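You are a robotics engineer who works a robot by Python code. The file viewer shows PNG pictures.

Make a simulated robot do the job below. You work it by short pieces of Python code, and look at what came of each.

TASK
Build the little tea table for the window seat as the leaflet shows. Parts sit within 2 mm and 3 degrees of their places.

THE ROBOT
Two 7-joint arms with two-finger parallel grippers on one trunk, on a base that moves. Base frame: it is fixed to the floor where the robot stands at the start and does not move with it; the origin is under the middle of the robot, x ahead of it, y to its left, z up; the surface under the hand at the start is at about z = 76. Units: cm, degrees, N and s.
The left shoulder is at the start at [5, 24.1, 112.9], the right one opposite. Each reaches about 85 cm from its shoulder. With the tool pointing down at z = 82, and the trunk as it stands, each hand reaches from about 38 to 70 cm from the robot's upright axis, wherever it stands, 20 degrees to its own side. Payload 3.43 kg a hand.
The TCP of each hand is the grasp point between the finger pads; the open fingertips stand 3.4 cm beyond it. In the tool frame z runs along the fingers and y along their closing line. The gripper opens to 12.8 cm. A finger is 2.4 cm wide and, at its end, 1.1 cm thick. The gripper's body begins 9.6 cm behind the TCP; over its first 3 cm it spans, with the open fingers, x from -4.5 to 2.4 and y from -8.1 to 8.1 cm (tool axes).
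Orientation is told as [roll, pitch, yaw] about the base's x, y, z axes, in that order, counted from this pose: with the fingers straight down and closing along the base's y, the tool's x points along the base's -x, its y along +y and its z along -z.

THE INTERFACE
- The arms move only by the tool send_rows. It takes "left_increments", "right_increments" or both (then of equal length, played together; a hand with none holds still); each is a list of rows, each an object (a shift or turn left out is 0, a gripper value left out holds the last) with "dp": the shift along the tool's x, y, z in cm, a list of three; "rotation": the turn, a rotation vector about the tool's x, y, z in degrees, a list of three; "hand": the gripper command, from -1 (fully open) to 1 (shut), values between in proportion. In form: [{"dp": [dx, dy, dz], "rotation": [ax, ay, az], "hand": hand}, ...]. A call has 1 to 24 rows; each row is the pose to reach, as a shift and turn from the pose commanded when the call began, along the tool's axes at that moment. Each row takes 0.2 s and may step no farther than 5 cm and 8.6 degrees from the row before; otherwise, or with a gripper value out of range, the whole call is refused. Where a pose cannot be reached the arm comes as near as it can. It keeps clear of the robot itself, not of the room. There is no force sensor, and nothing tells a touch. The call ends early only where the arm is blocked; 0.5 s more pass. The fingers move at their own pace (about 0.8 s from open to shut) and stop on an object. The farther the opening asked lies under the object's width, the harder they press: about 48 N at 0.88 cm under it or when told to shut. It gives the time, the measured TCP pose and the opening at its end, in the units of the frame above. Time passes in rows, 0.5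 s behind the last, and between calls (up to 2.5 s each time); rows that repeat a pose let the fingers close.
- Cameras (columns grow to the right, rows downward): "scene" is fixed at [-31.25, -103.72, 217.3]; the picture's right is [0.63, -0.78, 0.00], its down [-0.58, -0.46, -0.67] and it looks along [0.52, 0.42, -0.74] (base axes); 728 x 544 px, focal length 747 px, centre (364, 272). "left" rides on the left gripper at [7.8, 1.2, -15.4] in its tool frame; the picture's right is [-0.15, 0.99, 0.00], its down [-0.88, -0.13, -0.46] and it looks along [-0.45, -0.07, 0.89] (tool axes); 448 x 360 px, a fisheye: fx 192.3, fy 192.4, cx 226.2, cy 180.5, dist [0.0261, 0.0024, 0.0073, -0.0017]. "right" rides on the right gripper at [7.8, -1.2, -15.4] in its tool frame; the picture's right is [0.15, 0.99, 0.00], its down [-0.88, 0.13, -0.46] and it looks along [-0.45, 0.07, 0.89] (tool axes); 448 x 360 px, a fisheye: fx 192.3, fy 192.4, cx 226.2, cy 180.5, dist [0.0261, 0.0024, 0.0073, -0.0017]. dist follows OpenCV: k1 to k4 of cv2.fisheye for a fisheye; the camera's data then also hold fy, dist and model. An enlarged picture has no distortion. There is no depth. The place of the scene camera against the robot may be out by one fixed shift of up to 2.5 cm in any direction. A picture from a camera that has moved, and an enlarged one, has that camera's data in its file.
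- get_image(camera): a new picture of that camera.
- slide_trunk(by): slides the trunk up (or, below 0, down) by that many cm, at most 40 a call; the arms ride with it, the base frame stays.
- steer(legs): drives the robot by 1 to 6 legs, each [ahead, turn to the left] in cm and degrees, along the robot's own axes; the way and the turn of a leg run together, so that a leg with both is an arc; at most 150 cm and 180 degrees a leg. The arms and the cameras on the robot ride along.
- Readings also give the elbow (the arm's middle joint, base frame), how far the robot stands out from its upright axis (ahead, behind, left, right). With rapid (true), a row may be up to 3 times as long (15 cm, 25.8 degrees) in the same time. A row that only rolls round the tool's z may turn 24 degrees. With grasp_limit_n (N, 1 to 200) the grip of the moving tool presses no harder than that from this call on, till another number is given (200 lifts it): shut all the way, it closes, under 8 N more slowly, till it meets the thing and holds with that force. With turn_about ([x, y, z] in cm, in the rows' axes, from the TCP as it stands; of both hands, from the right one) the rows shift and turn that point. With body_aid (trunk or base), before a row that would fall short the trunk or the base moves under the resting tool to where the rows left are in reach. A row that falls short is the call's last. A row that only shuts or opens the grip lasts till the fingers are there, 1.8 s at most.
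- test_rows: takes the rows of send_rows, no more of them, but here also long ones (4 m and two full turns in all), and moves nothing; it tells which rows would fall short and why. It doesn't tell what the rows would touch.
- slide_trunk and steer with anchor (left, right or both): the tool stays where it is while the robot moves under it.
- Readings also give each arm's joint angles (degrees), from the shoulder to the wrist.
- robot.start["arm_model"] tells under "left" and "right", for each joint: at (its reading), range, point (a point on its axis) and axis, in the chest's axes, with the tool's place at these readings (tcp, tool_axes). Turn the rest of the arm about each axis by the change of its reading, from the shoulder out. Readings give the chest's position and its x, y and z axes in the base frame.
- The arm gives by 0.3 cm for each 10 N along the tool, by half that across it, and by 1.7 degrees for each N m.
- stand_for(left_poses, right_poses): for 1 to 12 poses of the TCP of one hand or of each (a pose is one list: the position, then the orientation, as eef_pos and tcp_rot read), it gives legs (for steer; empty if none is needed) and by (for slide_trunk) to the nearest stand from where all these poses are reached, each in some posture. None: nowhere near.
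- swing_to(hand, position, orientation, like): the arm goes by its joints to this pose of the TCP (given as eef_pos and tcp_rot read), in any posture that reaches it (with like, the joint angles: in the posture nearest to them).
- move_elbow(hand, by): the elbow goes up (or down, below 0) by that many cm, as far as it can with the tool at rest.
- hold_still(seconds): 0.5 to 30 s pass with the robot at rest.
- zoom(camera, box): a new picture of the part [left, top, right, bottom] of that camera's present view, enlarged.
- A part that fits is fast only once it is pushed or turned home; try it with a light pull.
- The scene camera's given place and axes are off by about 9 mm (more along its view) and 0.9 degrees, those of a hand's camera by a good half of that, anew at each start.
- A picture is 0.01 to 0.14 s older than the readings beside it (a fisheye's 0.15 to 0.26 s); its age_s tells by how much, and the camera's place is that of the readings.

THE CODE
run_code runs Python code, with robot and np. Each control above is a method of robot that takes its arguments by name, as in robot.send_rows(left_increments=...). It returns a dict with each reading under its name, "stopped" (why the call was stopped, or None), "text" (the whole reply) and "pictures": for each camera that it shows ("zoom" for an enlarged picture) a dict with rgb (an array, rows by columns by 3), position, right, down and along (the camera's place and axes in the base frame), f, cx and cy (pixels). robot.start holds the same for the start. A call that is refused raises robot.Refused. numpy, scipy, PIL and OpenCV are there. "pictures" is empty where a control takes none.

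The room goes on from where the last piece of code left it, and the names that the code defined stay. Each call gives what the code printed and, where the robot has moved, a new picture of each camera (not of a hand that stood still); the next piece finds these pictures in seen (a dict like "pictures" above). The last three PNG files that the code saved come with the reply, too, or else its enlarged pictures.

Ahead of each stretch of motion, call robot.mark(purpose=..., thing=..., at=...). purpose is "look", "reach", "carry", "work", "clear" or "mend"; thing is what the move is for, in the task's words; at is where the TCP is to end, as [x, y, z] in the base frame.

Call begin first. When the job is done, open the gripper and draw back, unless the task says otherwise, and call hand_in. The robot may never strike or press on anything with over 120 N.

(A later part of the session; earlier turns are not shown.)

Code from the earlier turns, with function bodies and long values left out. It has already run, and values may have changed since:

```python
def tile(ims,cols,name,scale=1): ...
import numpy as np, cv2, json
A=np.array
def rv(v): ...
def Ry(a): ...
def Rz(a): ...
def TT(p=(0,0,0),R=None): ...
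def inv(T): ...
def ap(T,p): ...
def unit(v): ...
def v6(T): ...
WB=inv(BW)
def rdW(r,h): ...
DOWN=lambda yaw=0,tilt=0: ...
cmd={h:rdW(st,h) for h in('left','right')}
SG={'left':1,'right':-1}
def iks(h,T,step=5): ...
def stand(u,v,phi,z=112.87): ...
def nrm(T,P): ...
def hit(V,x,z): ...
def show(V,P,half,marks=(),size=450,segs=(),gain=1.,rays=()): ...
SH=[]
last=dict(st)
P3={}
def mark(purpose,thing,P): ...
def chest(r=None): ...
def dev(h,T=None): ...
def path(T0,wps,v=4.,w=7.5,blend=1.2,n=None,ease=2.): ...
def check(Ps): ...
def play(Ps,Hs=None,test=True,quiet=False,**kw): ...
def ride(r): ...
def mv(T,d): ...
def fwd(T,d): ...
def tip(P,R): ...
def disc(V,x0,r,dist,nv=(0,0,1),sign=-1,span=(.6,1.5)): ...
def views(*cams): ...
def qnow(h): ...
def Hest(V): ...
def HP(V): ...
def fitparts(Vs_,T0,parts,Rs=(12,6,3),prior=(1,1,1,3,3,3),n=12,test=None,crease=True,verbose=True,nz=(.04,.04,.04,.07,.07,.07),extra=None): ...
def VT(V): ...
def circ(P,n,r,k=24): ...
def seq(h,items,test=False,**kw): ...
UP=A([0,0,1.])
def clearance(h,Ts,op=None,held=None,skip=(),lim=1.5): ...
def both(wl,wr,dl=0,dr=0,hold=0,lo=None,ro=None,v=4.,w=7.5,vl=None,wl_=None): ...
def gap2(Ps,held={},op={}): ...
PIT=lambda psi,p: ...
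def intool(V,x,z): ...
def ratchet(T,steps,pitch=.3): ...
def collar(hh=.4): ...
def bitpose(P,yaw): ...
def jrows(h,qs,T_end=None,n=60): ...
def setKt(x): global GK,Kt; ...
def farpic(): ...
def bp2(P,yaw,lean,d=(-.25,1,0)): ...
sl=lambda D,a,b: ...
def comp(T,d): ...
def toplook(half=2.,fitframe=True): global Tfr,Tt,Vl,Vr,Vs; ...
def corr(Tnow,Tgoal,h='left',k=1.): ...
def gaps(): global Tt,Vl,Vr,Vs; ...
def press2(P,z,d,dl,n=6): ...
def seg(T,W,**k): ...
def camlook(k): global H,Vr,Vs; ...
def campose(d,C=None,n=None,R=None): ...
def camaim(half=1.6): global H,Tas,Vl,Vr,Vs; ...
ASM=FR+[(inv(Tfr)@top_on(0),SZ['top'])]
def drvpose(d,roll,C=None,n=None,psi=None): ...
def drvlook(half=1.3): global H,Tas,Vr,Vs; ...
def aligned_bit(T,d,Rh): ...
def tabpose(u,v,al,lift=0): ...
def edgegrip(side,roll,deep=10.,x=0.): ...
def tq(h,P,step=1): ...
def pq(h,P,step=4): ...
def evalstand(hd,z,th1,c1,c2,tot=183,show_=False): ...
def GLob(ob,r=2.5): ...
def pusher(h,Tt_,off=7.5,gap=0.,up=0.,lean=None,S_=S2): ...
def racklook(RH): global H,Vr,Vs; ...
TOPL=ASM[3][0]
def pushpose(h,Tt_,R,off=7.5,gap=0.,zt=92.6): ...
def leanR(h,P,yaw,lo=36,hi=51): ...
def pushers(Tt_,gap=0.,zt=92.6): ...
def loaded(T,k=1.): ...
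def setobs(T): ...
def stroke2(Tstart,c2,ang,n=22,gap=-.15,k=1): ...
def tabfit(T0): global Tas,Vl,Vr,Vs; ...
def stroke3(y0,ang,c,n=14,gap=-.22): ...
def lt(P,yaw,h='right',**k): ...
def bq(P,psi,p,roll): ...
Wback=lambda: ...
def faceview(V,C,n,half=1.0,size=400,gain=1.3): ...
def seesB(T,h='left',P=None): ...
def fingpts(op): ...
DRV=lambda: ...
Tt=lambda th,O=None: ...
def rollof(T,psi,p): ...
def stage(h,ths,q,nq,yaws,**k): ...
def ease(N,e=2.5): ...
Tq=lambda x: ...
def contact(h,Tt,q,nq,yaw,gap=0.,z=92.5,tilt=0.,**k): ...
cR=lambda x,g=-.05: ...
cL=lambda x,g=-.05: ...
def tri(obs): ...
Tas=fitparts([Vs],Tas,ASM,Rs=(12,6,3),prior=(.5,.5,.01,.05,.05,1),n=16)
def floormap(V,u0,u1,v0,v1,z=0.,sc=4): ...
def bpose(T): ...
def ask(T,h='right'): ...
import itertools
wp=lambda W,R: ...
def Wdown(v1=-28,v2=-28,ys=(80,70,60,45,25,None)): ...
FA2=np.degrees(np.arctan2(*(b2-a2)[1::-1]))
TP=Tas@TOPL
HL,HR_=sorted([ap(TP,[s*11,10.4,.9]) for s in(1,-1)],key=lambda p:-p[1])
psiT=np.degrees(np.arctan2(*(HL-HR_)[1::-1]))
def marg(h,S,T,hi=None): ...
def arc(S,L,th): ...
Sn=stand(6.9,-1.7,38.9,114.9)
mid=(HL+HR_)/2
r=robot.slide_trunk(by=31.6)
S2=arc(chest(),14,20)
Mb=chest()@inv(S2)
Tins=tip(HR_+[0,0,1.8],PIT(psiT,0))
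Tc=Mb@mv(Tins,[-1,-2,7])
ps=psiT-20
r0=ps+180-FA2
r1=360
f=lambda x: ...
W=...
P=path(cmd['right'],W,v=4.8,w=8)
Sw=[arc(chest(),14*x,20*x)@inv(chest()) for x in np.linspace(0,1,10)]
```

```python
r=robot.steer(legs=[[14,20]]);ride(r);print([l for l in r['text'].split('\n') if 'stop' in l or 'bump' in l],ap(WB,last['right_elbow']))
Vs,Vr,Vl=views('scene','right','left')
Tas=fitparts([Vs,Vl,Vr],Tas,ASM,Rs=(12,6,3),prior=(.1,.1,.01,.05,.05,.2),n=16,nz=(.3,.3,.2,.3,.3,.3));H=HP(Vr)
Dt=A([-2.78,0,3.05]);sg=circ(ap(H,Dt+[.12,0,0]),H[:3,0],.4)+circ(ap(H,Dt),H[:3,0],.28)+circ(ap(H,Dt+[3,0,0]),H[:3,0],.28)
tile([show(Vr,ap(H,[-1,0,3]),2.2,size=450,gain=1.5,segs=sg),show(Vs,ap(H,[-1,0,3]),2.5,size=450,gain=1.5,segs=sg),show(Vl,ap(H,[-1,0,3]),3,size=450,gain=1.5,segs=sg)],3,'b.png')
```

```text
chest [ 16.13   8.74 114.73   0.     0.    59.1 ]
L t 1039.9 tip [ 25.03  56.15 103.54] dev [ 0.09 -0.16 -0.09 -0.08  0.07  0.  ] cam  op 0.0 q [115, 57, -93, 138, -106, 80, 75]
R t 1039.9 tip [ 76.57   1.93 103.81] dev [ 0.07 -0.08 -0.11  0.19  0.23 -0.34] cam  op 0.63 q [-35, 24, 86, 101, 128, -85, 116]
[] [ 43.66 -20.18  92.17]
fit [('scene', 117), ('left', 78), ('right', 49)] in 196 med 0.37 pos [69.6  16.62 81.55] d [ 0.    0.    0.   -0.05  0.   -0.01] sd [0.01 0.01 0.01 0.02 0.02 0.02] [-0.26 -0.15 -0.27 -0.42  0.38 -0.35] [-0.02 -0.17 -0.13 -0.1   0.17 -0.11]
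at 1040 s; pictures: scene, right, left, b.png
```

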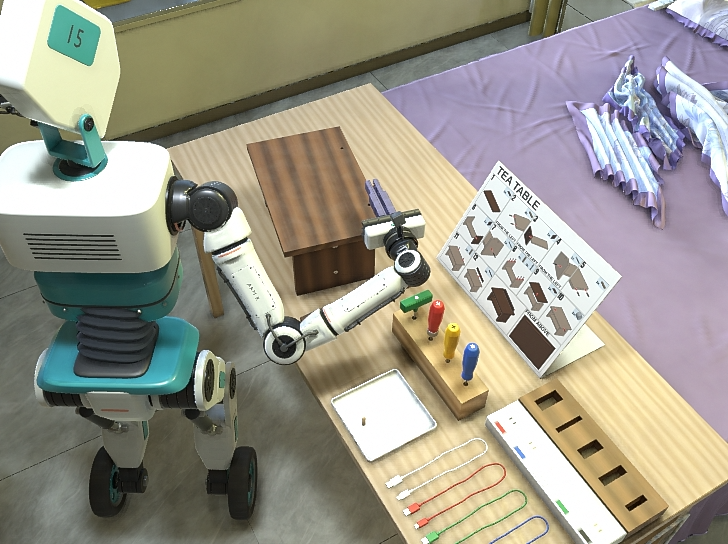

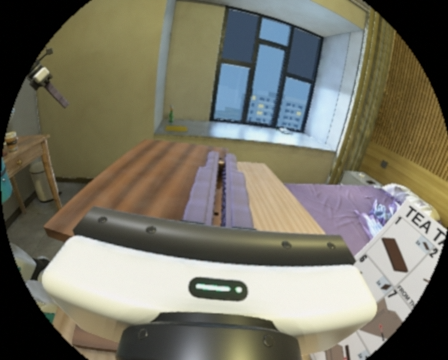

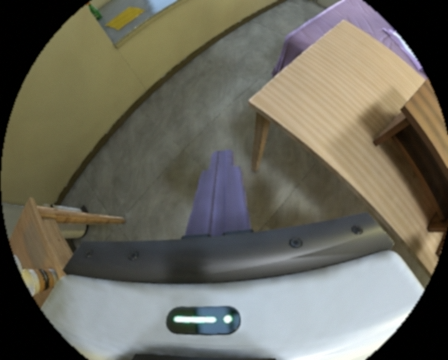

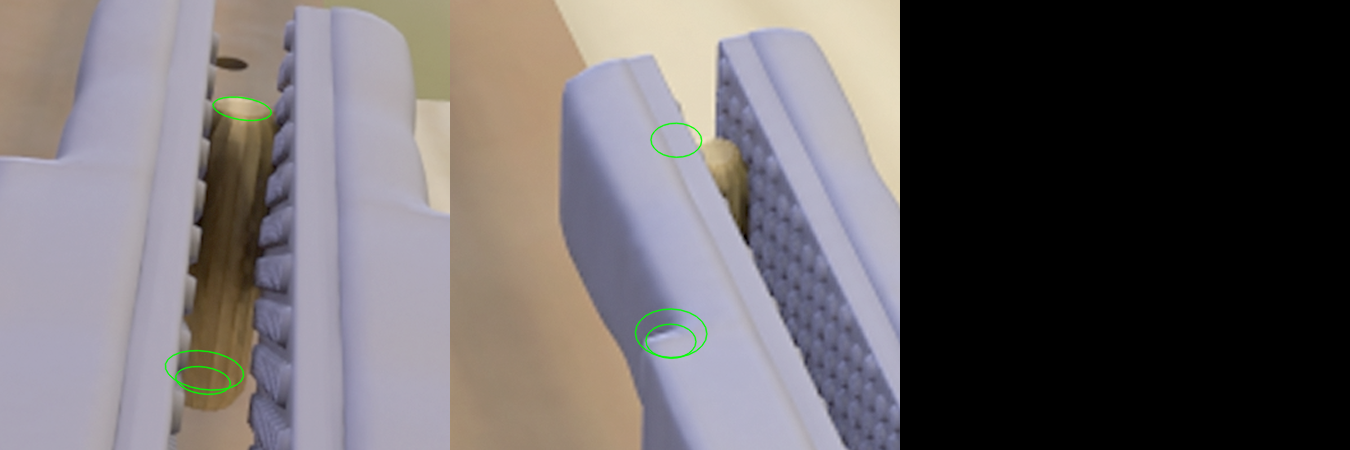

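```python
S=chest()
for c,ps in(((60,24,101),-20),((63,20,101),-25),((66,18,101),-30),((62,16,101),-35)):
    c=A(c,float);d=Rz(ps)@[1,0,0]
    L0=tip(c-13*d,PIT(ps,0));L1=L0@TT((0,0,0),Rz(-90));Ls=fwd(L0,-8)
    print(c,ps,'left',[marg('left',S,T) for T in(Ls,L0,L1)],ap(inv(S),ap(L0,[0,0,-18.1])).round(),'right',[marg('right',S,tip(c-[0,0,.5],DOWN(y)),True) for y in(ps,ps+180)],tq('left',path(cmd['left'],[Ls,L0,L1]))[:150])
print(qnow('right'),dev('right',H),dev('right',Hest(Vr)))
```

```text
[ 60.  24. 101.] -20 left [7, 16, 16] [ 29.   4. -14.] right [23, 23] left hand would fall short: row 3, 4, 5, 6, 7, 8, 9, 10, 11, 12, 13, 14, 15, 16, 17, 18 (row 3: joint 4 at its end (1 is at the shoulder); short by 1.
[ 63.  20. 101.] -25 left [14, 23, 23] [ 30.  -0. -14.] right [22, 22] left hand would fall short: row 3, 4, 5, 6, 7, 8, 9, 10, 11, 12, 13, 14, 15, 16 (row 3: joint 4 at its end (1 is at the shoulder); short by 1.6 cm and
[ 66.  18. 101.] -30 left [24, 33, 33] [ 33.  -4. -14.] right [24, 24] left hand would fall short: row 3, 4, 5, 6, 7, 8, 9, 10, 11, 12 (row 3: joint 4 at its end (1 is at the shoulder); short by 0.7 cm and 2.0 degrees; an
[ 62.  16. 101.] -35 left [23, 30, 30] [ 32.  -1. -14.] right [15, 15] left hand would fall short: row 3, 4, 5, 6, 7, 8, 9, 10, 11, 12, 13, 14 (row 3: joint 4 at its end (1 is at the shoulder); short by 0.8 cm and 2.0 deg
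[-34.7  23.8  86.3 100.8 128.3 -84.8 115.7] [-0.14 -0.23 -0.14  0.28  0.09 -0.5 ] [ 0.05 -0.14 -0.12  0.14  0.24 -0.39]
at 1040 s; pictures: scene
```

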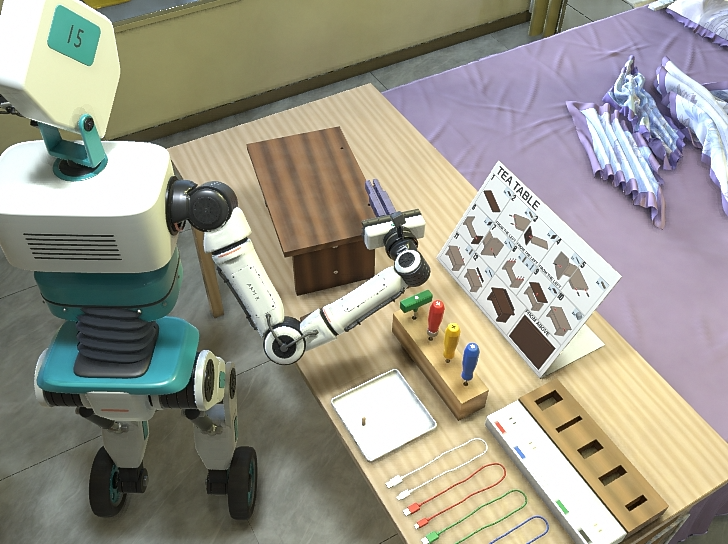

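```python
RC=A([65,19,101.]);RP=-30.;dR=Rz(RP)@[1,0,0];L0=tip(RC-13*dR,PIT(RP,0));Ls=fwd(L0,-6)
setobs(Tas);TP=Tas@TOPL;HL,HR_=sorted([ap(TP,[s*11,10.4,.9]) for s in(1,-1)],key=lambda p:-p[1])
Dt=A([-2.85,.03,3.0]);Rh=PIT(psiT,0);Th=TT(HR_+[0,0,1.1]-Rh@Dt,Rh)
Ps,Hs=both([wp([24,48,112],PIT(12,25)),Ls],[mv(Th,[0,0,2]),(Th,1.2)],hold=2,lo=[(4,6.6)],dr=5)
print(len(Ps['left']),check(Ps),clearance('left',Ps['left'],op=6.6),clearance('right',Ps['right'],lim=3),gap2(Ps))
play(Ps,Hs)
Vs,Vr,Vl=views('scene','right','left')
Tas=fitparts([Vs,Vl,Vr],Tas,ASM,Rs=(12,6,3),prior=(.05,.05,.01,.05,.05,.1),n=16,nz=(.1,.1,.1,.2,.2,.2));H=HP(Vr)
sgD=lambda H:circ(ap(H,Dt+[.12,0,0]),H[:3,0],.4)+circ(ap(H,Dt),H[:3,0],.28)+circ(ap(H,Dt+[3,0,0]),H[:3,0],.28)+circ(HR_,UP,.4)
tile([show(V,HR_+[0,0,2],2.8,size=550,gain=1.5,segs=sgD(H)) for V in(Vr,Vs,Vl)],3,'b.png')
```

```text
17 ['every row is in reach', 'every row is in reach'] {} {'finger/top': (2.74, 9, 17), 'wrist/drivers': (0.58, 7, 17)} [40. 40. 39. 39. 39. 39. 38. 37. 35. 33. 31. 29. 28. 26. 25. 25. 25.]
L t 1043.9 tip [ 48.55  28.5  101.  ] dev [-0.14 -0.01 -0.03  0.08  0.29  0.3 ] cam  op 6.58 q [65, 33, -92, 118, -147, -4, 31]
R t 1043.9 tip [77.54  4.12 99.1 ] dev [ 0.14 -0.12 -0.17  0.15  0.14 -0.04] cam  op 0.63 q [-31, 22, 80, 98, 125, -84, 109]
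fit [('scene', 111), ('left', 105), ('right', 56)] in 243 med 0.28 pos [69.6  16.62 81.56] d [ 0.   -0.    0.   -0.01 -0.01 -0.01] sd [0.01 0.01 0.01 0.02 0.02 0.02] [ 0.15  0.09  0.09 -0.17  0.29 -0.04] [ 0.07 -0.13 -0.01 -0.06  0.01  0.03]
at 1044 s; pictures: scene, right, left, b.png
```

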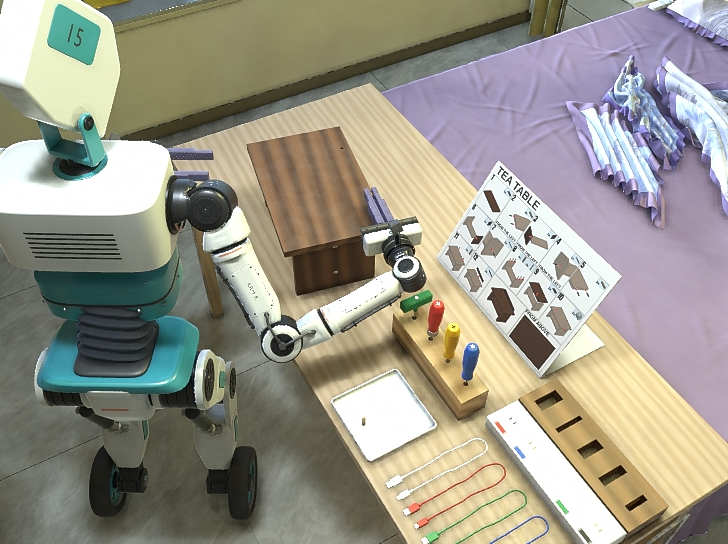

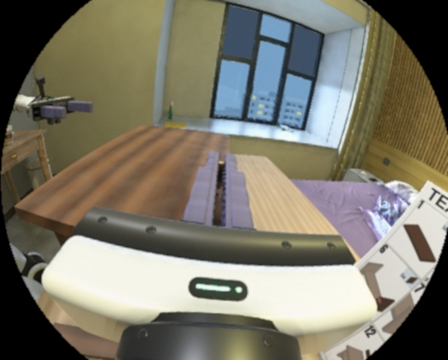

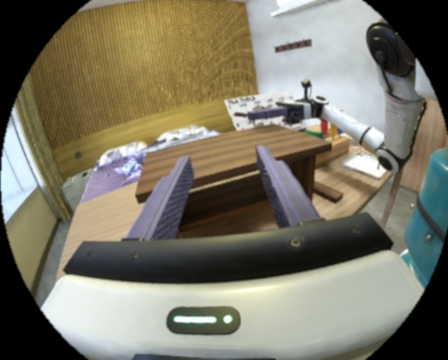

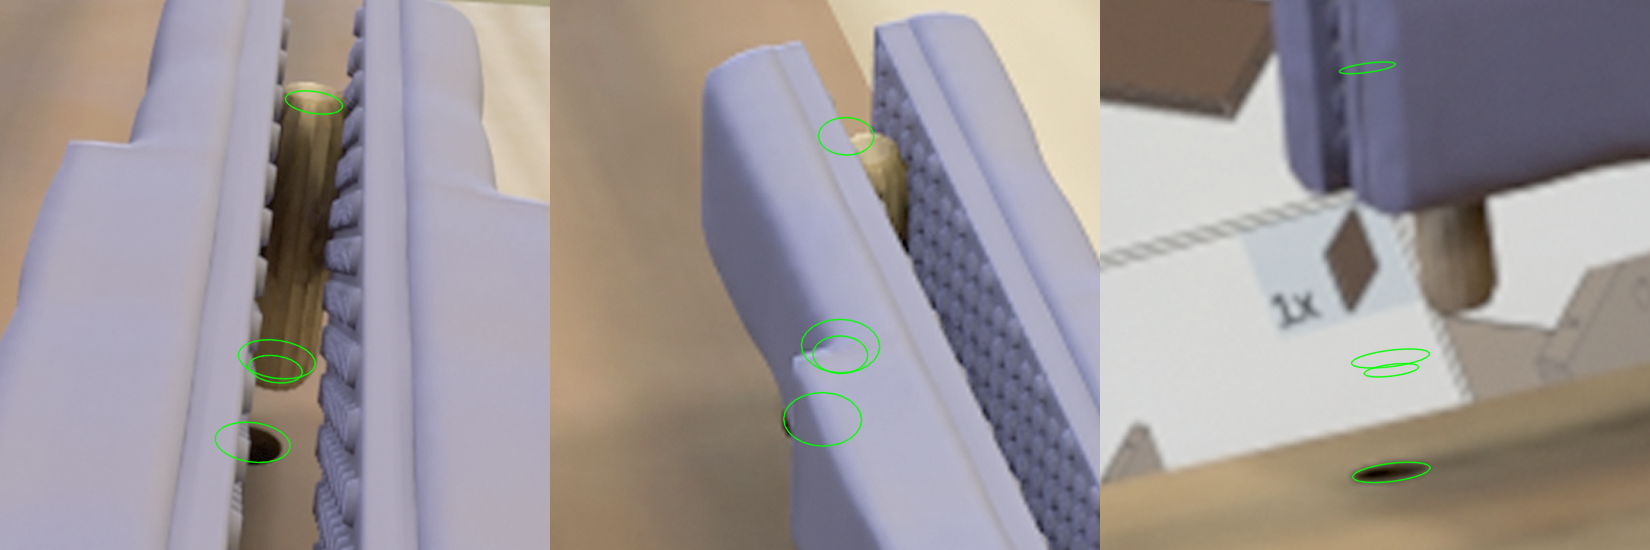

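```python
Pt,r1=tri([(Vr,SH[0](282,378)),(Vl,SH[2](361,309))]);Ph,r2=tri([(Vr,SH[0](245,443)),(Vl,SH[2](290,472))])
Pu,r3=tri([(Vr,SH[0](312,93)),(Vs,SH[1](325,149))])
print(Pt,r1,Ph,r2,HR_,'tip in tool',ap(inv(H),Pt),'top',ap(inv(H),Pu),r3,'hole from tip',Ph-Pt)
q=ap(inv(H),Pt)
# the upper end: on its ray in the hand camera, 3 cm from the tip
zz=np.linspace(1,3.4,241);c=A([intool(Vr,SH[0](312,93),z) for z in zz]);i=np.argmin(np.abs(np.linalg.norm(c-q,axis=1)-3.0)+.05*np.abs(zz-q[2]));print(c[i],[(z,round(float(np.linalg.norm(intool(Vr,SH[0](312,93),z)-q)),2)) for z in(2.0,2.2,2.4,2.6)])
tile([show(Vl,Pt+[0,0,.3],1.5,size=600,gain=1.3,segs=[(Pt+[0,0,-.5],Pt+[0,0,2])]),show(Vr,Ph+[0,0,.5],1.2,size=600,gain=1.6,segs=circ(Ph,UP,.4)+circ(Pt,UP,.28))],2,'b.png')
```

```text
[77.46  2.69 96.57] [0.022, 0.022] [77.43  3.75 95.14] [0.029, 0.029] [77.48  3.72 95.15] tip in tool [-2.43  0.09  2.13] top [0.58 0.03 2.24] [0.06, 0.06] hole from tip [-0.03  1.07 -1.43]
[ 0.57 -0.02  2.19] [(2.0, 3.08), (2.2, 3.0), (2.4, 2.93), (2.6, 2.87)]
at 1044 s; pictures: b.png
```

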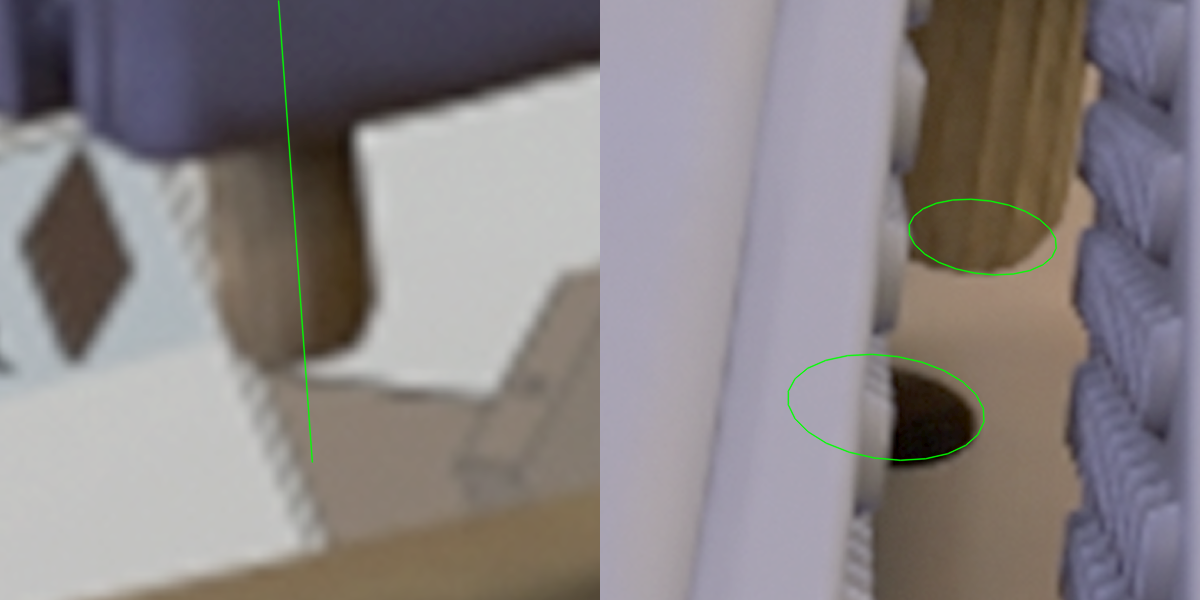

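```python
Dt=A([-2.43,.03,2.15])
seq('right',[(mv(cmd['right'],[.02,1.05,-1.15]),3,None),(None,2,None)])
def look2(Hh,half=1.2):
    global Vs,Vr,Vl,H,Tas
    Vs,Vr,Vl=views('scene','right','left')
    Tas=fitparts([Vs,Vl,Vr],Tas,ASM,Rs=(8,4,3),prior=(.05,.05,.01,.05,.05,.1),n=16,nz=(.1,.1,.1,.2,.2,.2),verbose=False);H=HP(Vr);print('tip from hole',ap(H,Dt)-Hh,'dev',dev('right',H))
    sg=circ(ap(H,Dt),H[:3,0],.28)+circ(Hh,UP,.4)
    tile([show(Vl,Hh+[0,0,.4],half,size=600,gain=1.3,segs=sg+[(Hh-[0,0,.5],Hh+[0,0,2])]),show(Vr,Hh+[0,0,.4],half,size=600,gain=1.6,segs=sg)],2,'b.png')
look2(HR_)
```

```text
R t 1045.0 tip [77.56  5.17 97.95] dev [-0.03 -0.07 -0.12  0.15  0.13 -0.24] cam  op 0.63 q [-30, 20, 78, 98, 123, -83, 108]
tip from hole [-0.2  -0.12  0.38] dev [-0.04 -0.35  0.    0.19  0.22 -0.17]
at 1045 s; pictures: scene, right, b.png
```

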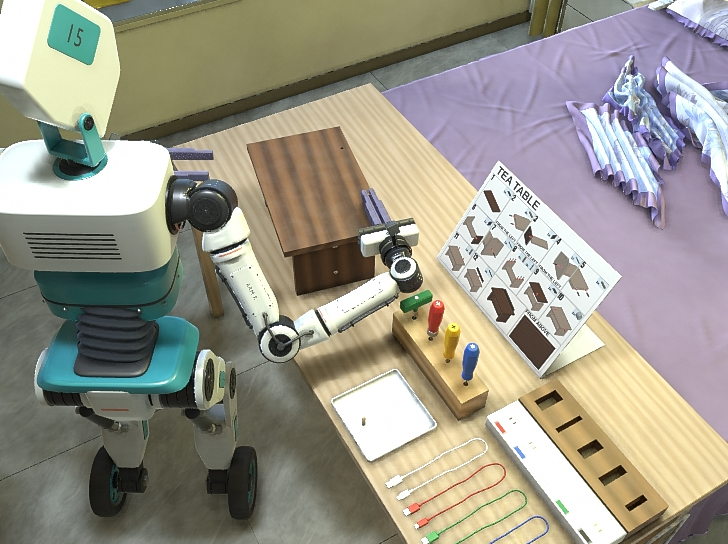

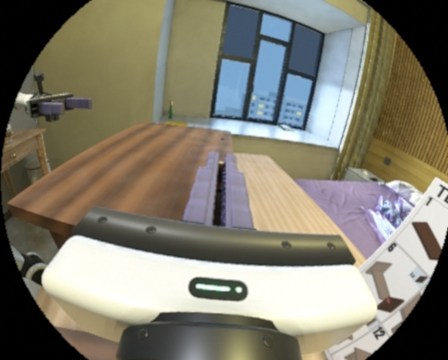

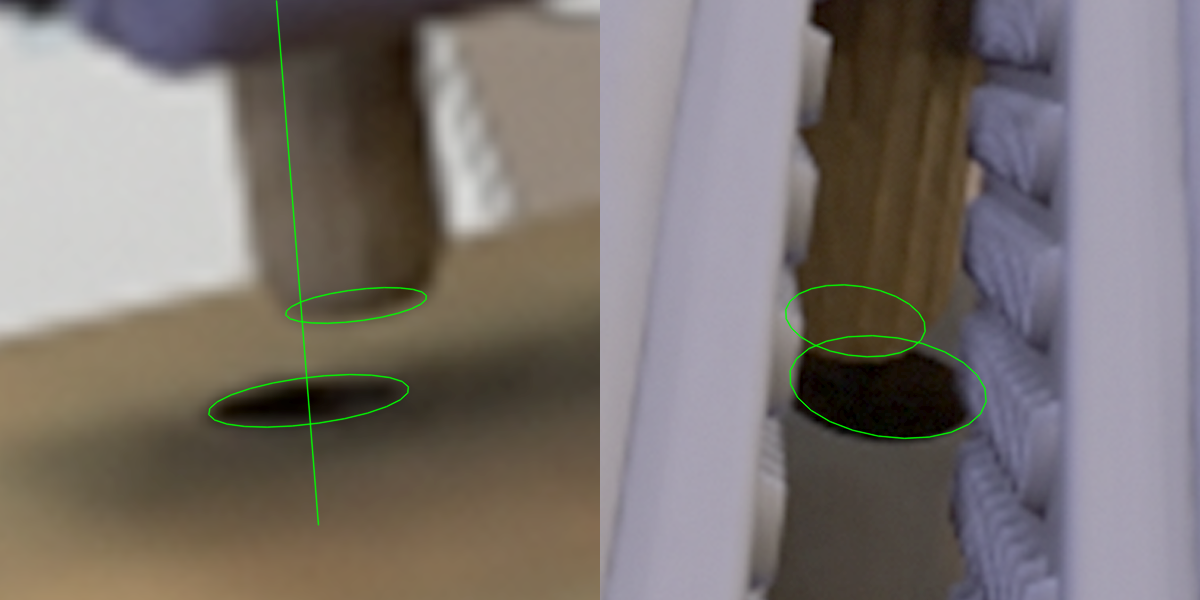

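```python
seq('right',[(mv(cmd['right'],[.18,.115,-.2]),2,None),(None,2,None)]);look2(HR_)
```

```text
R t 1045.9 tip [77.74  5.28 97.75] dev [-0.01  0.01 -0.14  0.07  0.07 -0.14] cam  op 0.63 q [-30, 21, 77, 98, 123, -83, 108]
tip from hole [0.04 0.05 0.17] dev [ 0.02 -0.29  0.    0.12  0.23 -0.15]
at 1046 s; pictures: scene, b.png
```

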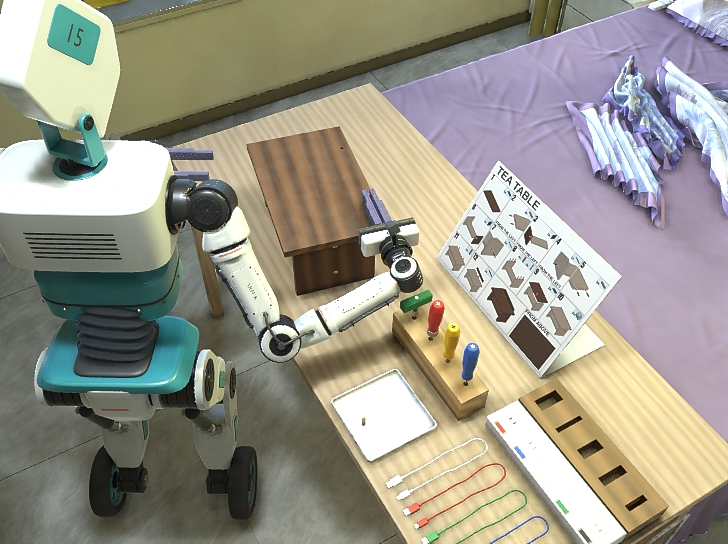

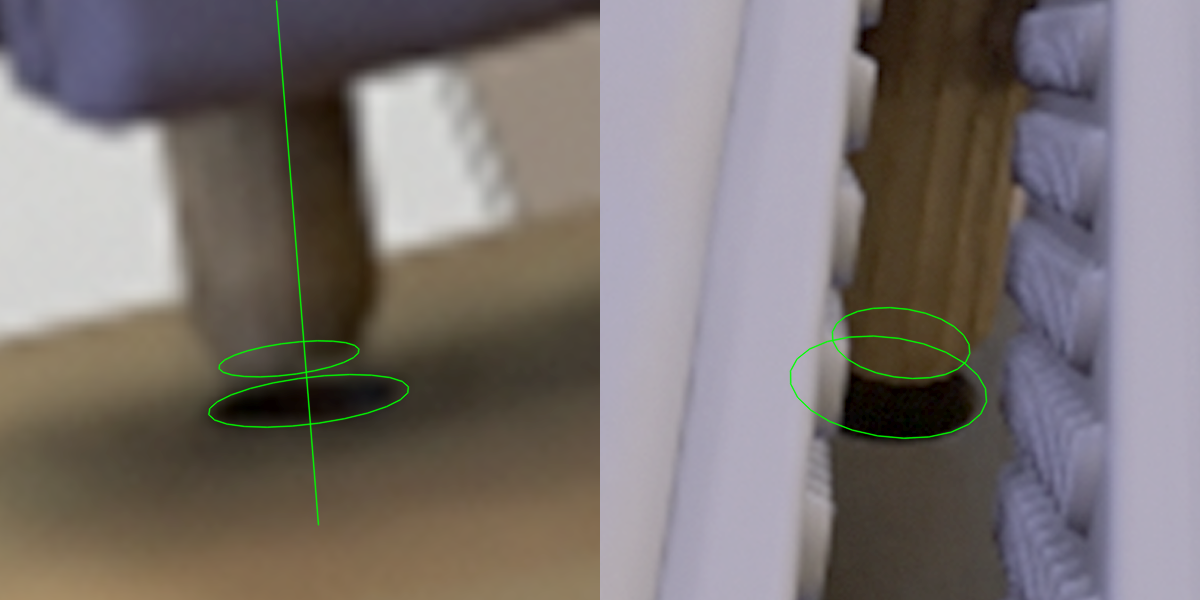

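```python
T0=mv(cmd['right'],[-.04,-.06,-.17]);mark('work','dowel',mv(T0,[0,0,-1]))
seq('right',[(mv(T0,[0,0,.05]),1,None),(mv(T0,[0,0,-.2]),2,None),(mv(T0,[0,0,-.9]),3,None),(None,1,None)]);look2(HR_)
```

```text
R t 1047.4 tip [77.7   5.22 96.68] dev [ 0.02 -0.22  0.27  0.86 -0.27 -0.14] cam  op 0.63 q [-29, 20, 77, 97, 124, -84, 106]
tip from hole [ 0.06 -0.01 -0.34] dev [ 0.06 -0.31  0.53  0.73 -0.19  0.03]
at 1047 s; pictures: scene, right, left, b.png
```

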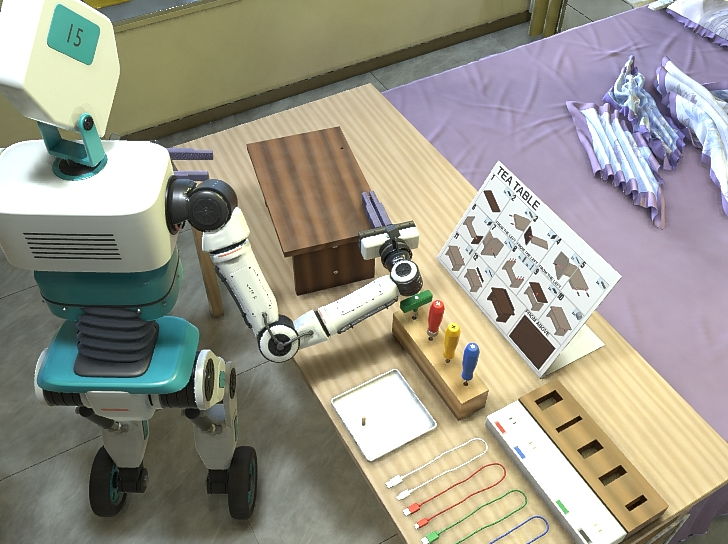

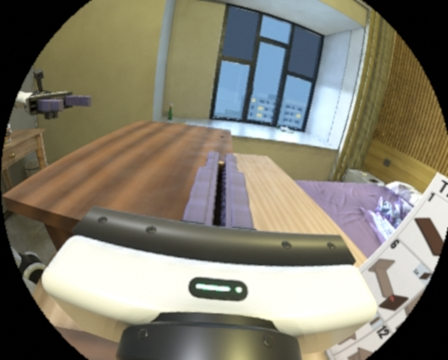

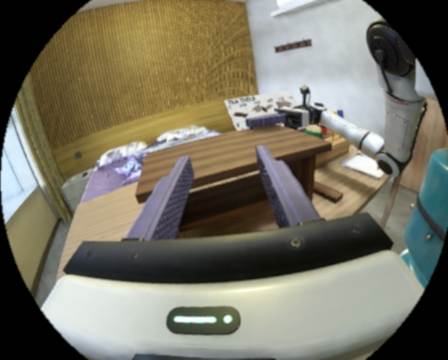

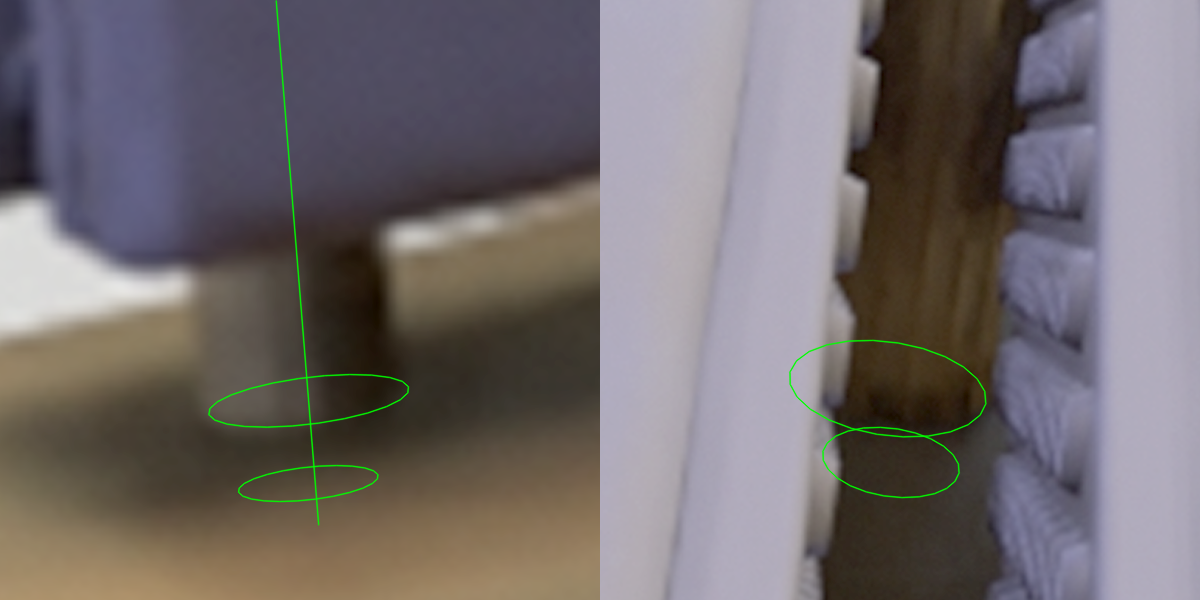

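```python
T1=cmd['right'];Pd=ap(T1,Dt);yax=np.cross(UP,T1[:3,2])
T2=TT(Pd+[0,0,-1.05],rv(1.8*unit(yax))@T1[:3,:3])@TT(-Dt);print(T2[:3,2])
seq('right',[(T2,4,None),(None,1,None)]);look2(HR_,1.6)
```

```text
[ 0.21  0.98 -0.03]
R t 1048.5 tip [77.71  5.3  95.59] dev [-0.01 -0.19  0.86  1.8  -0.68 -0.53] cam  op 0.63 q [-30, 20, 77, 97, 123, -83, 106]
tip from hole [ 0.   -0.08 -0.9 ] dev [-0.03 -0.42  0.98  1.82 -0.54 -0.56]
at 1049 s; pictures: scene, right, left, b.png
```

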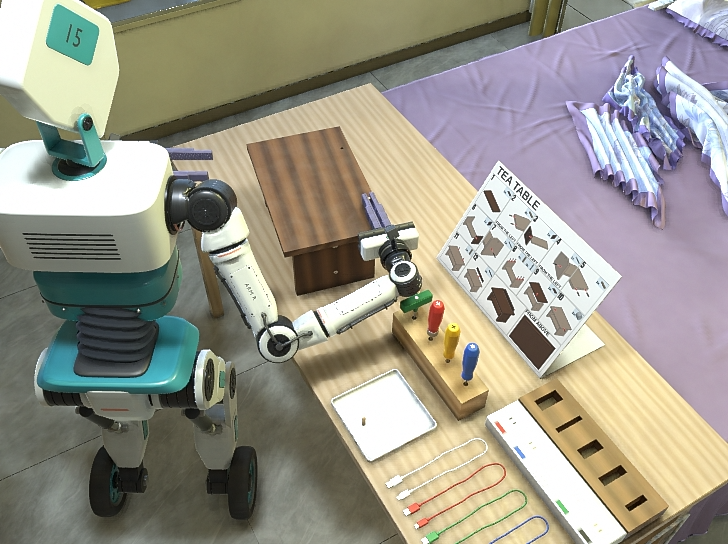

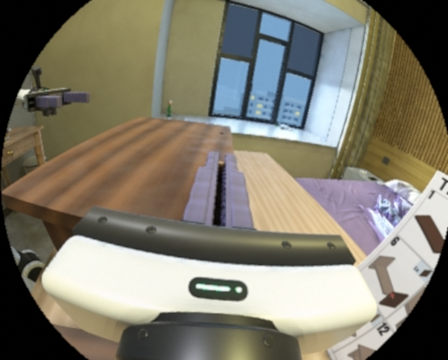

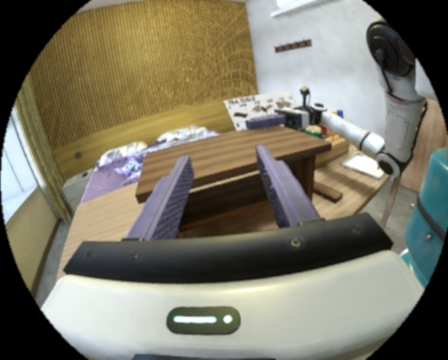

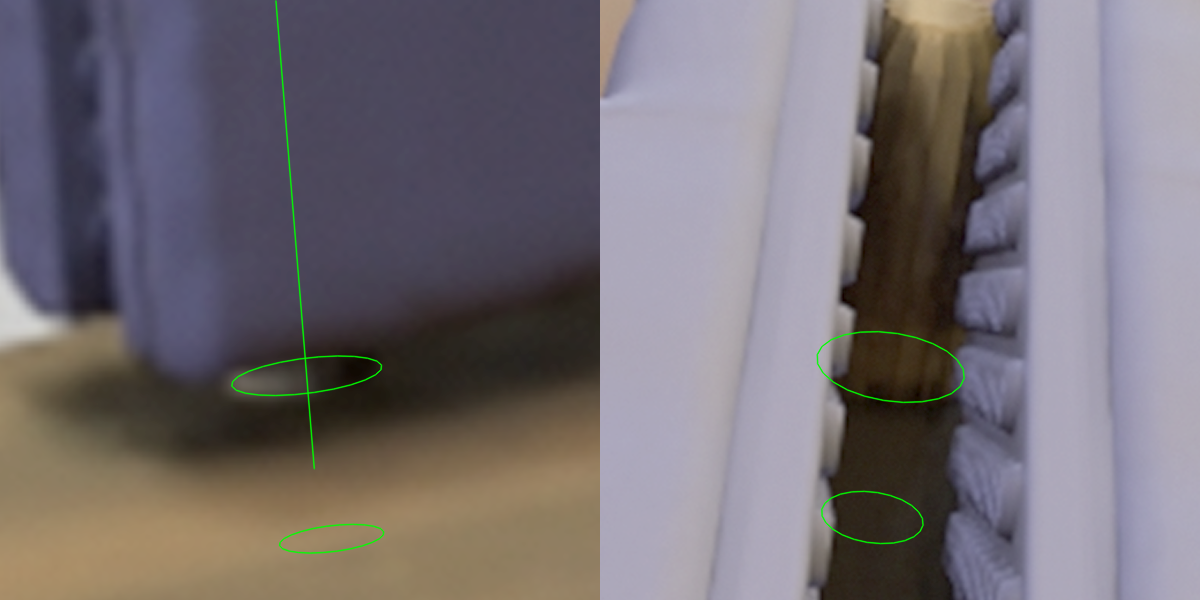

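```python
T3=TT(ap(T2,Dt)+[0,0,-.75],rv(1.2*unit(yax))@T2[:3,:3])@TT(-Dt)
seq('right',[(T3,3,None),(None,1,None)]);Vr,=views('right');H=HP(Vr);zb=ap(rdW(last,'right'),Dt);print(zb-HR_)
Trel=TT(ap(T0,Dt)+[0,0,-1.12],T0[:3,:3])@TT(-Dt)
seq('right',[(Trel,2,None),(None,1,None),(None,3,2.6)])
assert last['right_opening']>2
Vs,Vr,Vl=views('scene','right','left');Tas=fitparts([Vs,Vl,Vr],Tas,ASM,Rs=(8,4,3),prior=(.05,.05,.01,.05,.05,.1),n=16,nz=(.1,.1,.1,.2,.2,.2))
sg=circ(HR_,UP,.4)+circ(HR_+[0,0,2],UP,.28)+circ(HR_+[0,0,1.88],UP,.4)
tile([show(V,HR_+[0,0,1],1.6,size=600,gain=1.5,segs=sg) for V in(Vs,Vr)],2,'b.png')
```

```text
R t 1049.4 tip [77.72  5.35 94.81] dev [ 0.1  -0.18  1.3   2.05 -0.83 -0.63] cam  op 0.63 q [-30, 20, 76, 97, 122, -83, 106]
[ 0.14  0.18 -1.32]
R t 1051.1 tip [77.7   5.22 96.46] dev [ 0.   -0.03  0.04  0.08  0.39 -0.44] cam  op 2.63 q [-30, 20, 77, 97, 123, -83, 106]
fit [('scene', 110), ('left', 96), ('right', 66)] in 240 med 0.33 pos [69.6  16.62 81.55] d [-0.    0.   -0.    0.    0.01  0.01] sd [0.01 0.01 0.01 0.02 0.02 0.02] [ 0.11  0.09 -0.04 -0.1   0.2  -0.07] [ 0.08 -0.03 -0.24 -0.06 -0.01  0.07]
at 1051 s; pictures: scene, right, left, b.png
```

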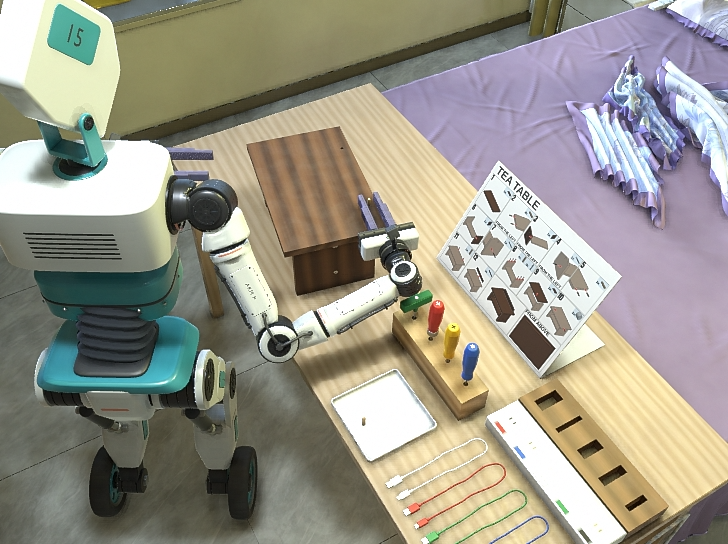

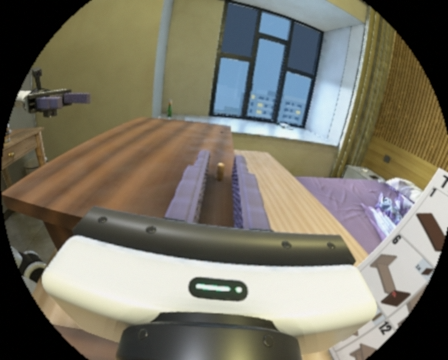

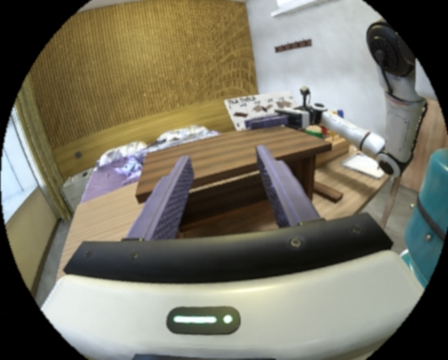

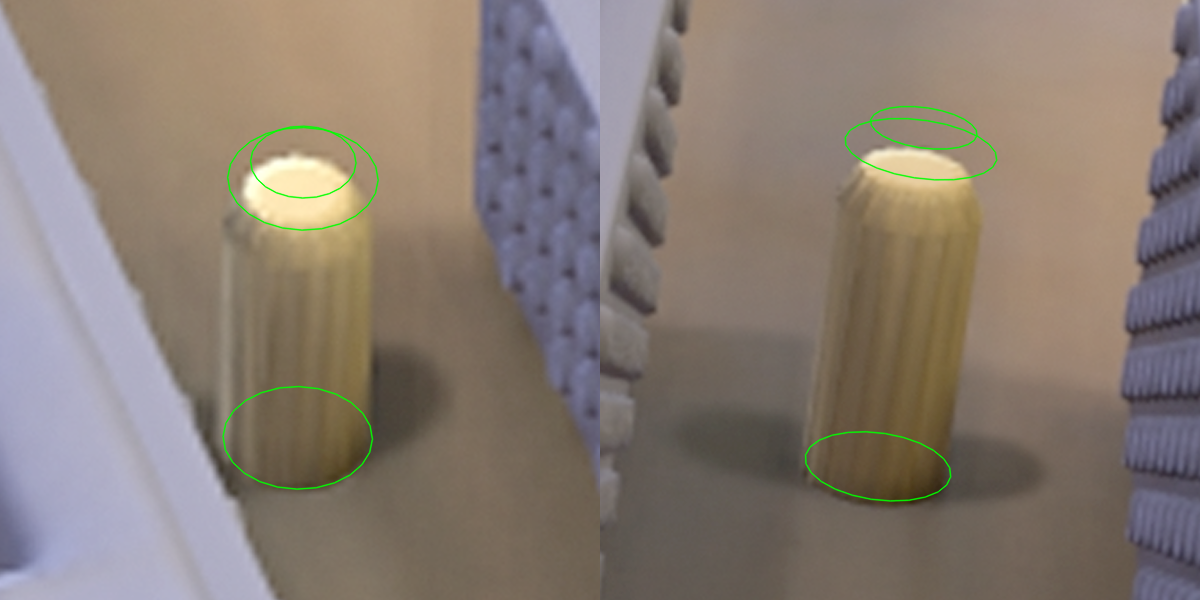

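```python
P=P3['d7'];x=disc(Vs,nrm(VT(Vs),P),.28,np.linalg.norm(P-VT(Vs)[:3,3]));Pn=hit(Vs,x,P[2]);print(P,Pn,disc.r)
tile([show(Vs,P-[0,0,1.5],2.5,size=450,segs=circ(Pn,UP,.28)+circ(Pn-[0,0,3],UP,.28))],1,'b.png')
T0=cmd['right']
for y1,y2 in((300,300),(330,320),(360,340),(270,280)):
    Tg=tip(Pn-[0,0,.9],DOWN(y1));ro=258-y1
    W=[(mv(T0,[0,-1.5,3.2]),2.5),tip([67,-9,99],PIT(78,25)@Rz(ro*.3)),tip([56,-28,90],PIT(78,70)@Rz(ro*.8)),mv(Tg,[0,0,4]),(Tg,1.3)]
    Pa=path(T0,W,w=8);Tl=tip(HL+[0,0,2.7],DOWN(y2))
    Pb=path(Tg,[mv(Tg,[0,0,8]),tip([66,-14,99],DOWN((y1+y2)/2)),tip([74,12,103],DOWN(y2)),mv(Tl,[0,-1.5,3.5]),Tl])
    print(y1,len(Pa),tq('right',Pa)[:200],clearance('right',Pa,op=1.6,lim=2.5),'|',tq('right',Pa+Pb)[:200],clearance('right',Pb,op=.7,held=[[0,0,5.5]],lim=2.5))
```

```text
[ 52.37 -37.59  79.38] [ 52.42 -37.51  79.38] 0.24719142752552806
300 20 every row is in reach {'finger/tray': (2.13, 19, 20), 'finger/B': (2.43, 0, 20), 'finger/top': (0.65, 0, 20), 'wrist/drivers': (0.29, 1, 20), 'wrist/tkey': (1.41, 0, 20)} | right hand would fall short: row 14, 15, 16, 17, 18, 19, 20, 21, 22, 23 (row 14: joint 1, 6 at its end (1 is at the shoulder); short by 2.2 cm and 0.0 degrees; another posture of the arm reaches the l {'held/table': (1.42, 0, 23), 'held/tray': (1.02, 0, 23), 'held/top': (0.6, 22, 23)}
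330 21 right hand would fall short: row 13, 14 (row 13: joint 1, 6 at its end (1 is at the shoulder); short by 3.0 cm and 8.0 degrees; another posture of the arm reaches the last pose; with body_aid the robo {'finger/tray': (2.13, 20, 21), 'finger/B': (2.44, 0, 21), 'finger/top': (0.66, 0, 21), 'wrist/drivers': (0.3, 1, 21), 'wrist/tkey': (1.42, 0, 21)} | right hand would fall short: row 8, 15, 16, 17, 18, 19, 20, 21, 22, 23 (row 8: joint 1, 6 at its end (1 is at the shoulder); short by 6.2 cm and 16.0 degrees; another posture of the arm reaches the la {'held/table': (1.42, 0, 23), 'held/tray': (1.02, 0, 23), 'held/top': (0.6, 22, 23)}
360 24 right hand would fall short: row 14, 15, 16, 17, 18, 19 (row 14: joint 1, 6 at its end (1 is at the shoulder); short by 2.5 cm and 7.0 degrees; another posture of the arm reaches the last pose; with b {'finger/tray': (2.13, 23, 24), 'finger/B': (2.43, 0, 24), 'finger/top': (0.65, 0, 24), 'wrist/drivers': (0.29, 1, 24), 'wrist/tkey': (1.41, 0, 24)} | right hand would fall short: row 8, 9, 10, 15, 16, 17, 18, 19, 20, 21, 22, 23 (row 8: joint 1, 6 at its end (1 is at the shoulder); short by 4.8 cm and 15.0 degrees; another posture of the arm reaches {'held/table': (1.42, 0, 23), 'held/tray': (1.02, 0, 23), 'held/top': (0.6, 22, 23)}
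270 19 every row is in reach {'finger/tray': (2.13, 18, 19), 'finger/B': (2.45, 0, 19), 'finger/top': (0.67, 0, 19), 'wrist/drivers': (0.32, 1, 19), 'wrist/tkey': (1.43, 0, 19)} | right hand would fall short: row 14, 15, 16, 17, 18, 19, 20, 21, 22, 23 (row 14: joint 1, 6 at its end (1 is at the shoulder); short by 2.1 cm and 0.0 degrees; another posture of the arm reaches the l {'held/table': (1.42, 0, 23), 'held/tray': (1.02, 0, 23), 'held/top': (0.6, 22, 23)}
at 1051 s; pictures: scene, b.png
```

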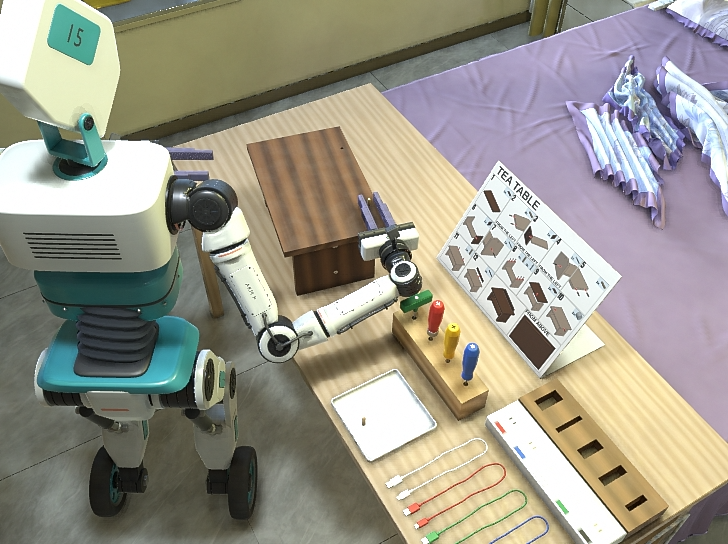

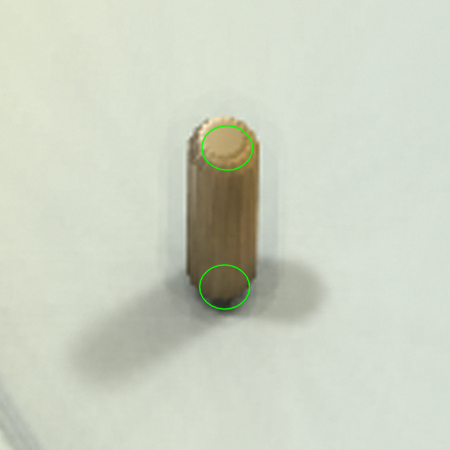

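```python
Pn=hit(Vs,SH[-1](224,141),P[2]);P3['d7']=Pn;print(Pn)
def tq2(h,W,**k):
    """tests way-points, spread over 24 rows"""
    P=path(cmd[h],W,**k);t=tq(h,P);return 'OK' if 'every' in t else t[26:150]
for y0_,(du,dv,dz) in itertools.product((258,290,320),((0,0,0),(-6,4,0),(-8,8,3),(-10,0,0))):
    ro=258-y0_;Tp=tip(HR_+[0,0,2.6],DOWN(y0_))
    W=[(mv(T0,[0,-.5,3.2]),2.5),tip(HR_+[du*.6,dv*.6,5+dz*.5],PIT(78,35)@Rz(ro*.35)),tip(HR_+[du,dv,5+dz],PIT(78,70)@Rz(ro*.75)),mv(Tp,[0,0,1.5]),Tp]
    print(y0_,du,dv,tq2('right',W),'|',tq2('right',W+[mv(Tp,[0,0,4]),tip(HL+[0,0,6],DOWN(y0_))]))
```

```text
[ 52.43 -37.43  79.38]
258 0 0 OK | t: row 16, 17 (row 16: joint 1, 6 at its end (1 is at the shoulder); short by 3.0 cm and 1.0 degrees; another posture of the
258 -6 4 OK | t: row 15, 16, 17 (row 15: joint 1, 6 at its end (1 is at the shoulder); short by 0.6 cm and 1.0 degrees; another posture of
258 -8 8 t: row 11, 12, 13 (row 11: joint 1, 7 at its end (1 is at the shoulder); short by 0.5 cm and 2.0 degrees; another posture of | t: row 11, 12, 13, 16, 17 (row 11: joint 1, 7 at its end (1 is at the shoulder); short by 0.3 cm and 1.0 degrees; another po
258 -10 0 OK | t: row 15, 16, 17 (row 15: joint 1, 6 at its end (1 is at the shoulder); short by 0.8 cm and 2.0 degrees; another posture of
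290 0 0 OK | t: row 16, 17 (row 16: joint 1, 6 at its end (1 is at the shoulder); short by 0.8 cm and 1.0 degrees; another posture of the
290 -6 4 OK | t: row 16, 17 (row 16: joint 1, 6 at its end (1 is at the shoulder); short by 0.9 cm and 1.0 degrees; another posture of the
290 -8 8 OK | t: row 16, 17 (row 16: joint 1, 6 at its end (1 is at the shoulder); short by 0.9 cm and 1.0 degrees; another posture of the
290 -10 0 OK | t: row 16, 17 (row 16: joint 1, 6 at its end (1 is at the shoulder); short by 1.0 cm and 1.0 degrees; another posture of the
320 0 0 OK | t: row 17, 18 (row 17: joint 1, 6 at its end (1 is at the shoulder); short by 1.1 cm and 1.0 degrees; another posture of the
320 -6 4 OK | t: row 17, 18 (row 17: joint 1, 6 at its end (1 is at the shoulder); short by 1.1 cm and 1.0 degrees; another posture of the
320 -8 8 OK | t: row 17, 18 (row 17: joint 1, 6 at its end (1 is at the shoulder); short by 1.1 cm and 1.0 degrees; another posture of the
320 -10 0 OK | t: row 17, 18 (row 17: joint 1, 6 at its end (1 is at the shoulder); short by 1.1 cm and 1.0 degrees; another posture of the
at 1051 s; pictures: scene
```

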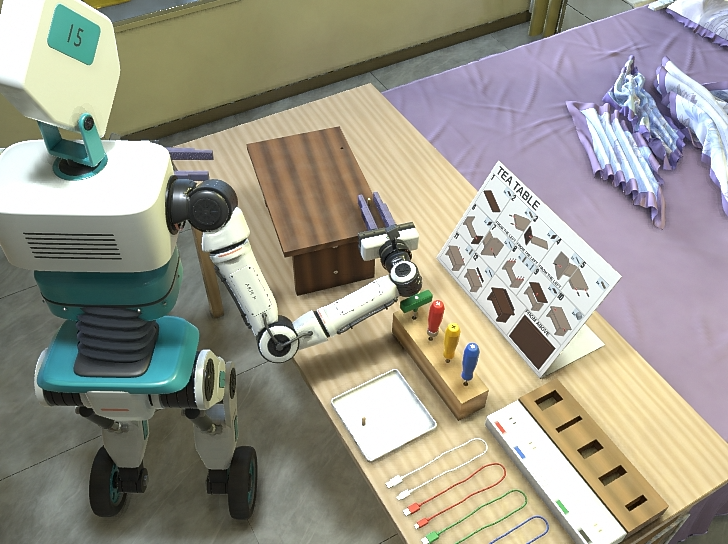

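```python
dn=lambda W:[(mv(x[0],[0,0,-8]),x[1]) if isinstance(x,tuple) else mv(x,[0,0,-8]) for x in W]
for y1,y2 in((290,300),(310,310),(270,280)):
    Tg=tip(Pn-[0,0,.9],DOWN(y1));ro=258-y1
    Wa=[tip([67,-9,101],PIT(78,25)@Rz(ro*.3)),tip([56,-28,90],PIT(78,70)@Rz(ro*.8)),mv(Tg,[0,0,4]),Tg]
    Tl=tip(HL+[0,0,2.7],DOWN(y2));Wb=[mv(Tg,[0,0,8]),tip([66,-14,99],DOWN((y1+y2)/2)),tip([74,12,101],DOWN(y2)),mv(Tl,[0,-1.5,2]),Tl]
    Wc=[mv(Tl,[0,0,1.5]),tip(HR_+[0,0,3.5],DOWN(y2+20)),tip(HR_+[0,0,-.5],DOWN(y2+20))]
    print(y1,tq2('right',dn(Wa)),'|',tq2('right',dn(Wa+Wb)),'|',tq2('right',dn(Wa+Wb+Wc)))
    Wd=[tip([74,-7,98],DOWN(345)),tip([69.3,-7.6,76.3],DOWN(360)),tip([69,-9,98],DOWN(355)),tip(RC-[0,0,.5],DOWN(330))]
    for yf in(258,438):print('   ',yf,tq2('right',dn([Wa[0],Wa[1],Wb[1],Wb[2],Tl]+Wc[1:2]+Wd+[tip((HL+HR_)/2+[0,0,4.5],DOWN((330+yf)/2)),tip((HL+HR_)/2+[0,0,4.5],DOWN(yf))])))
```

```text
290 OK | OK | OK
    258 OK
    438 OK
310 OK | OK | OK
    258 OK
    438 OK
270 OK | OK | OK
    258 OK
    438 OK
at 1051 s; pictures: scene
```

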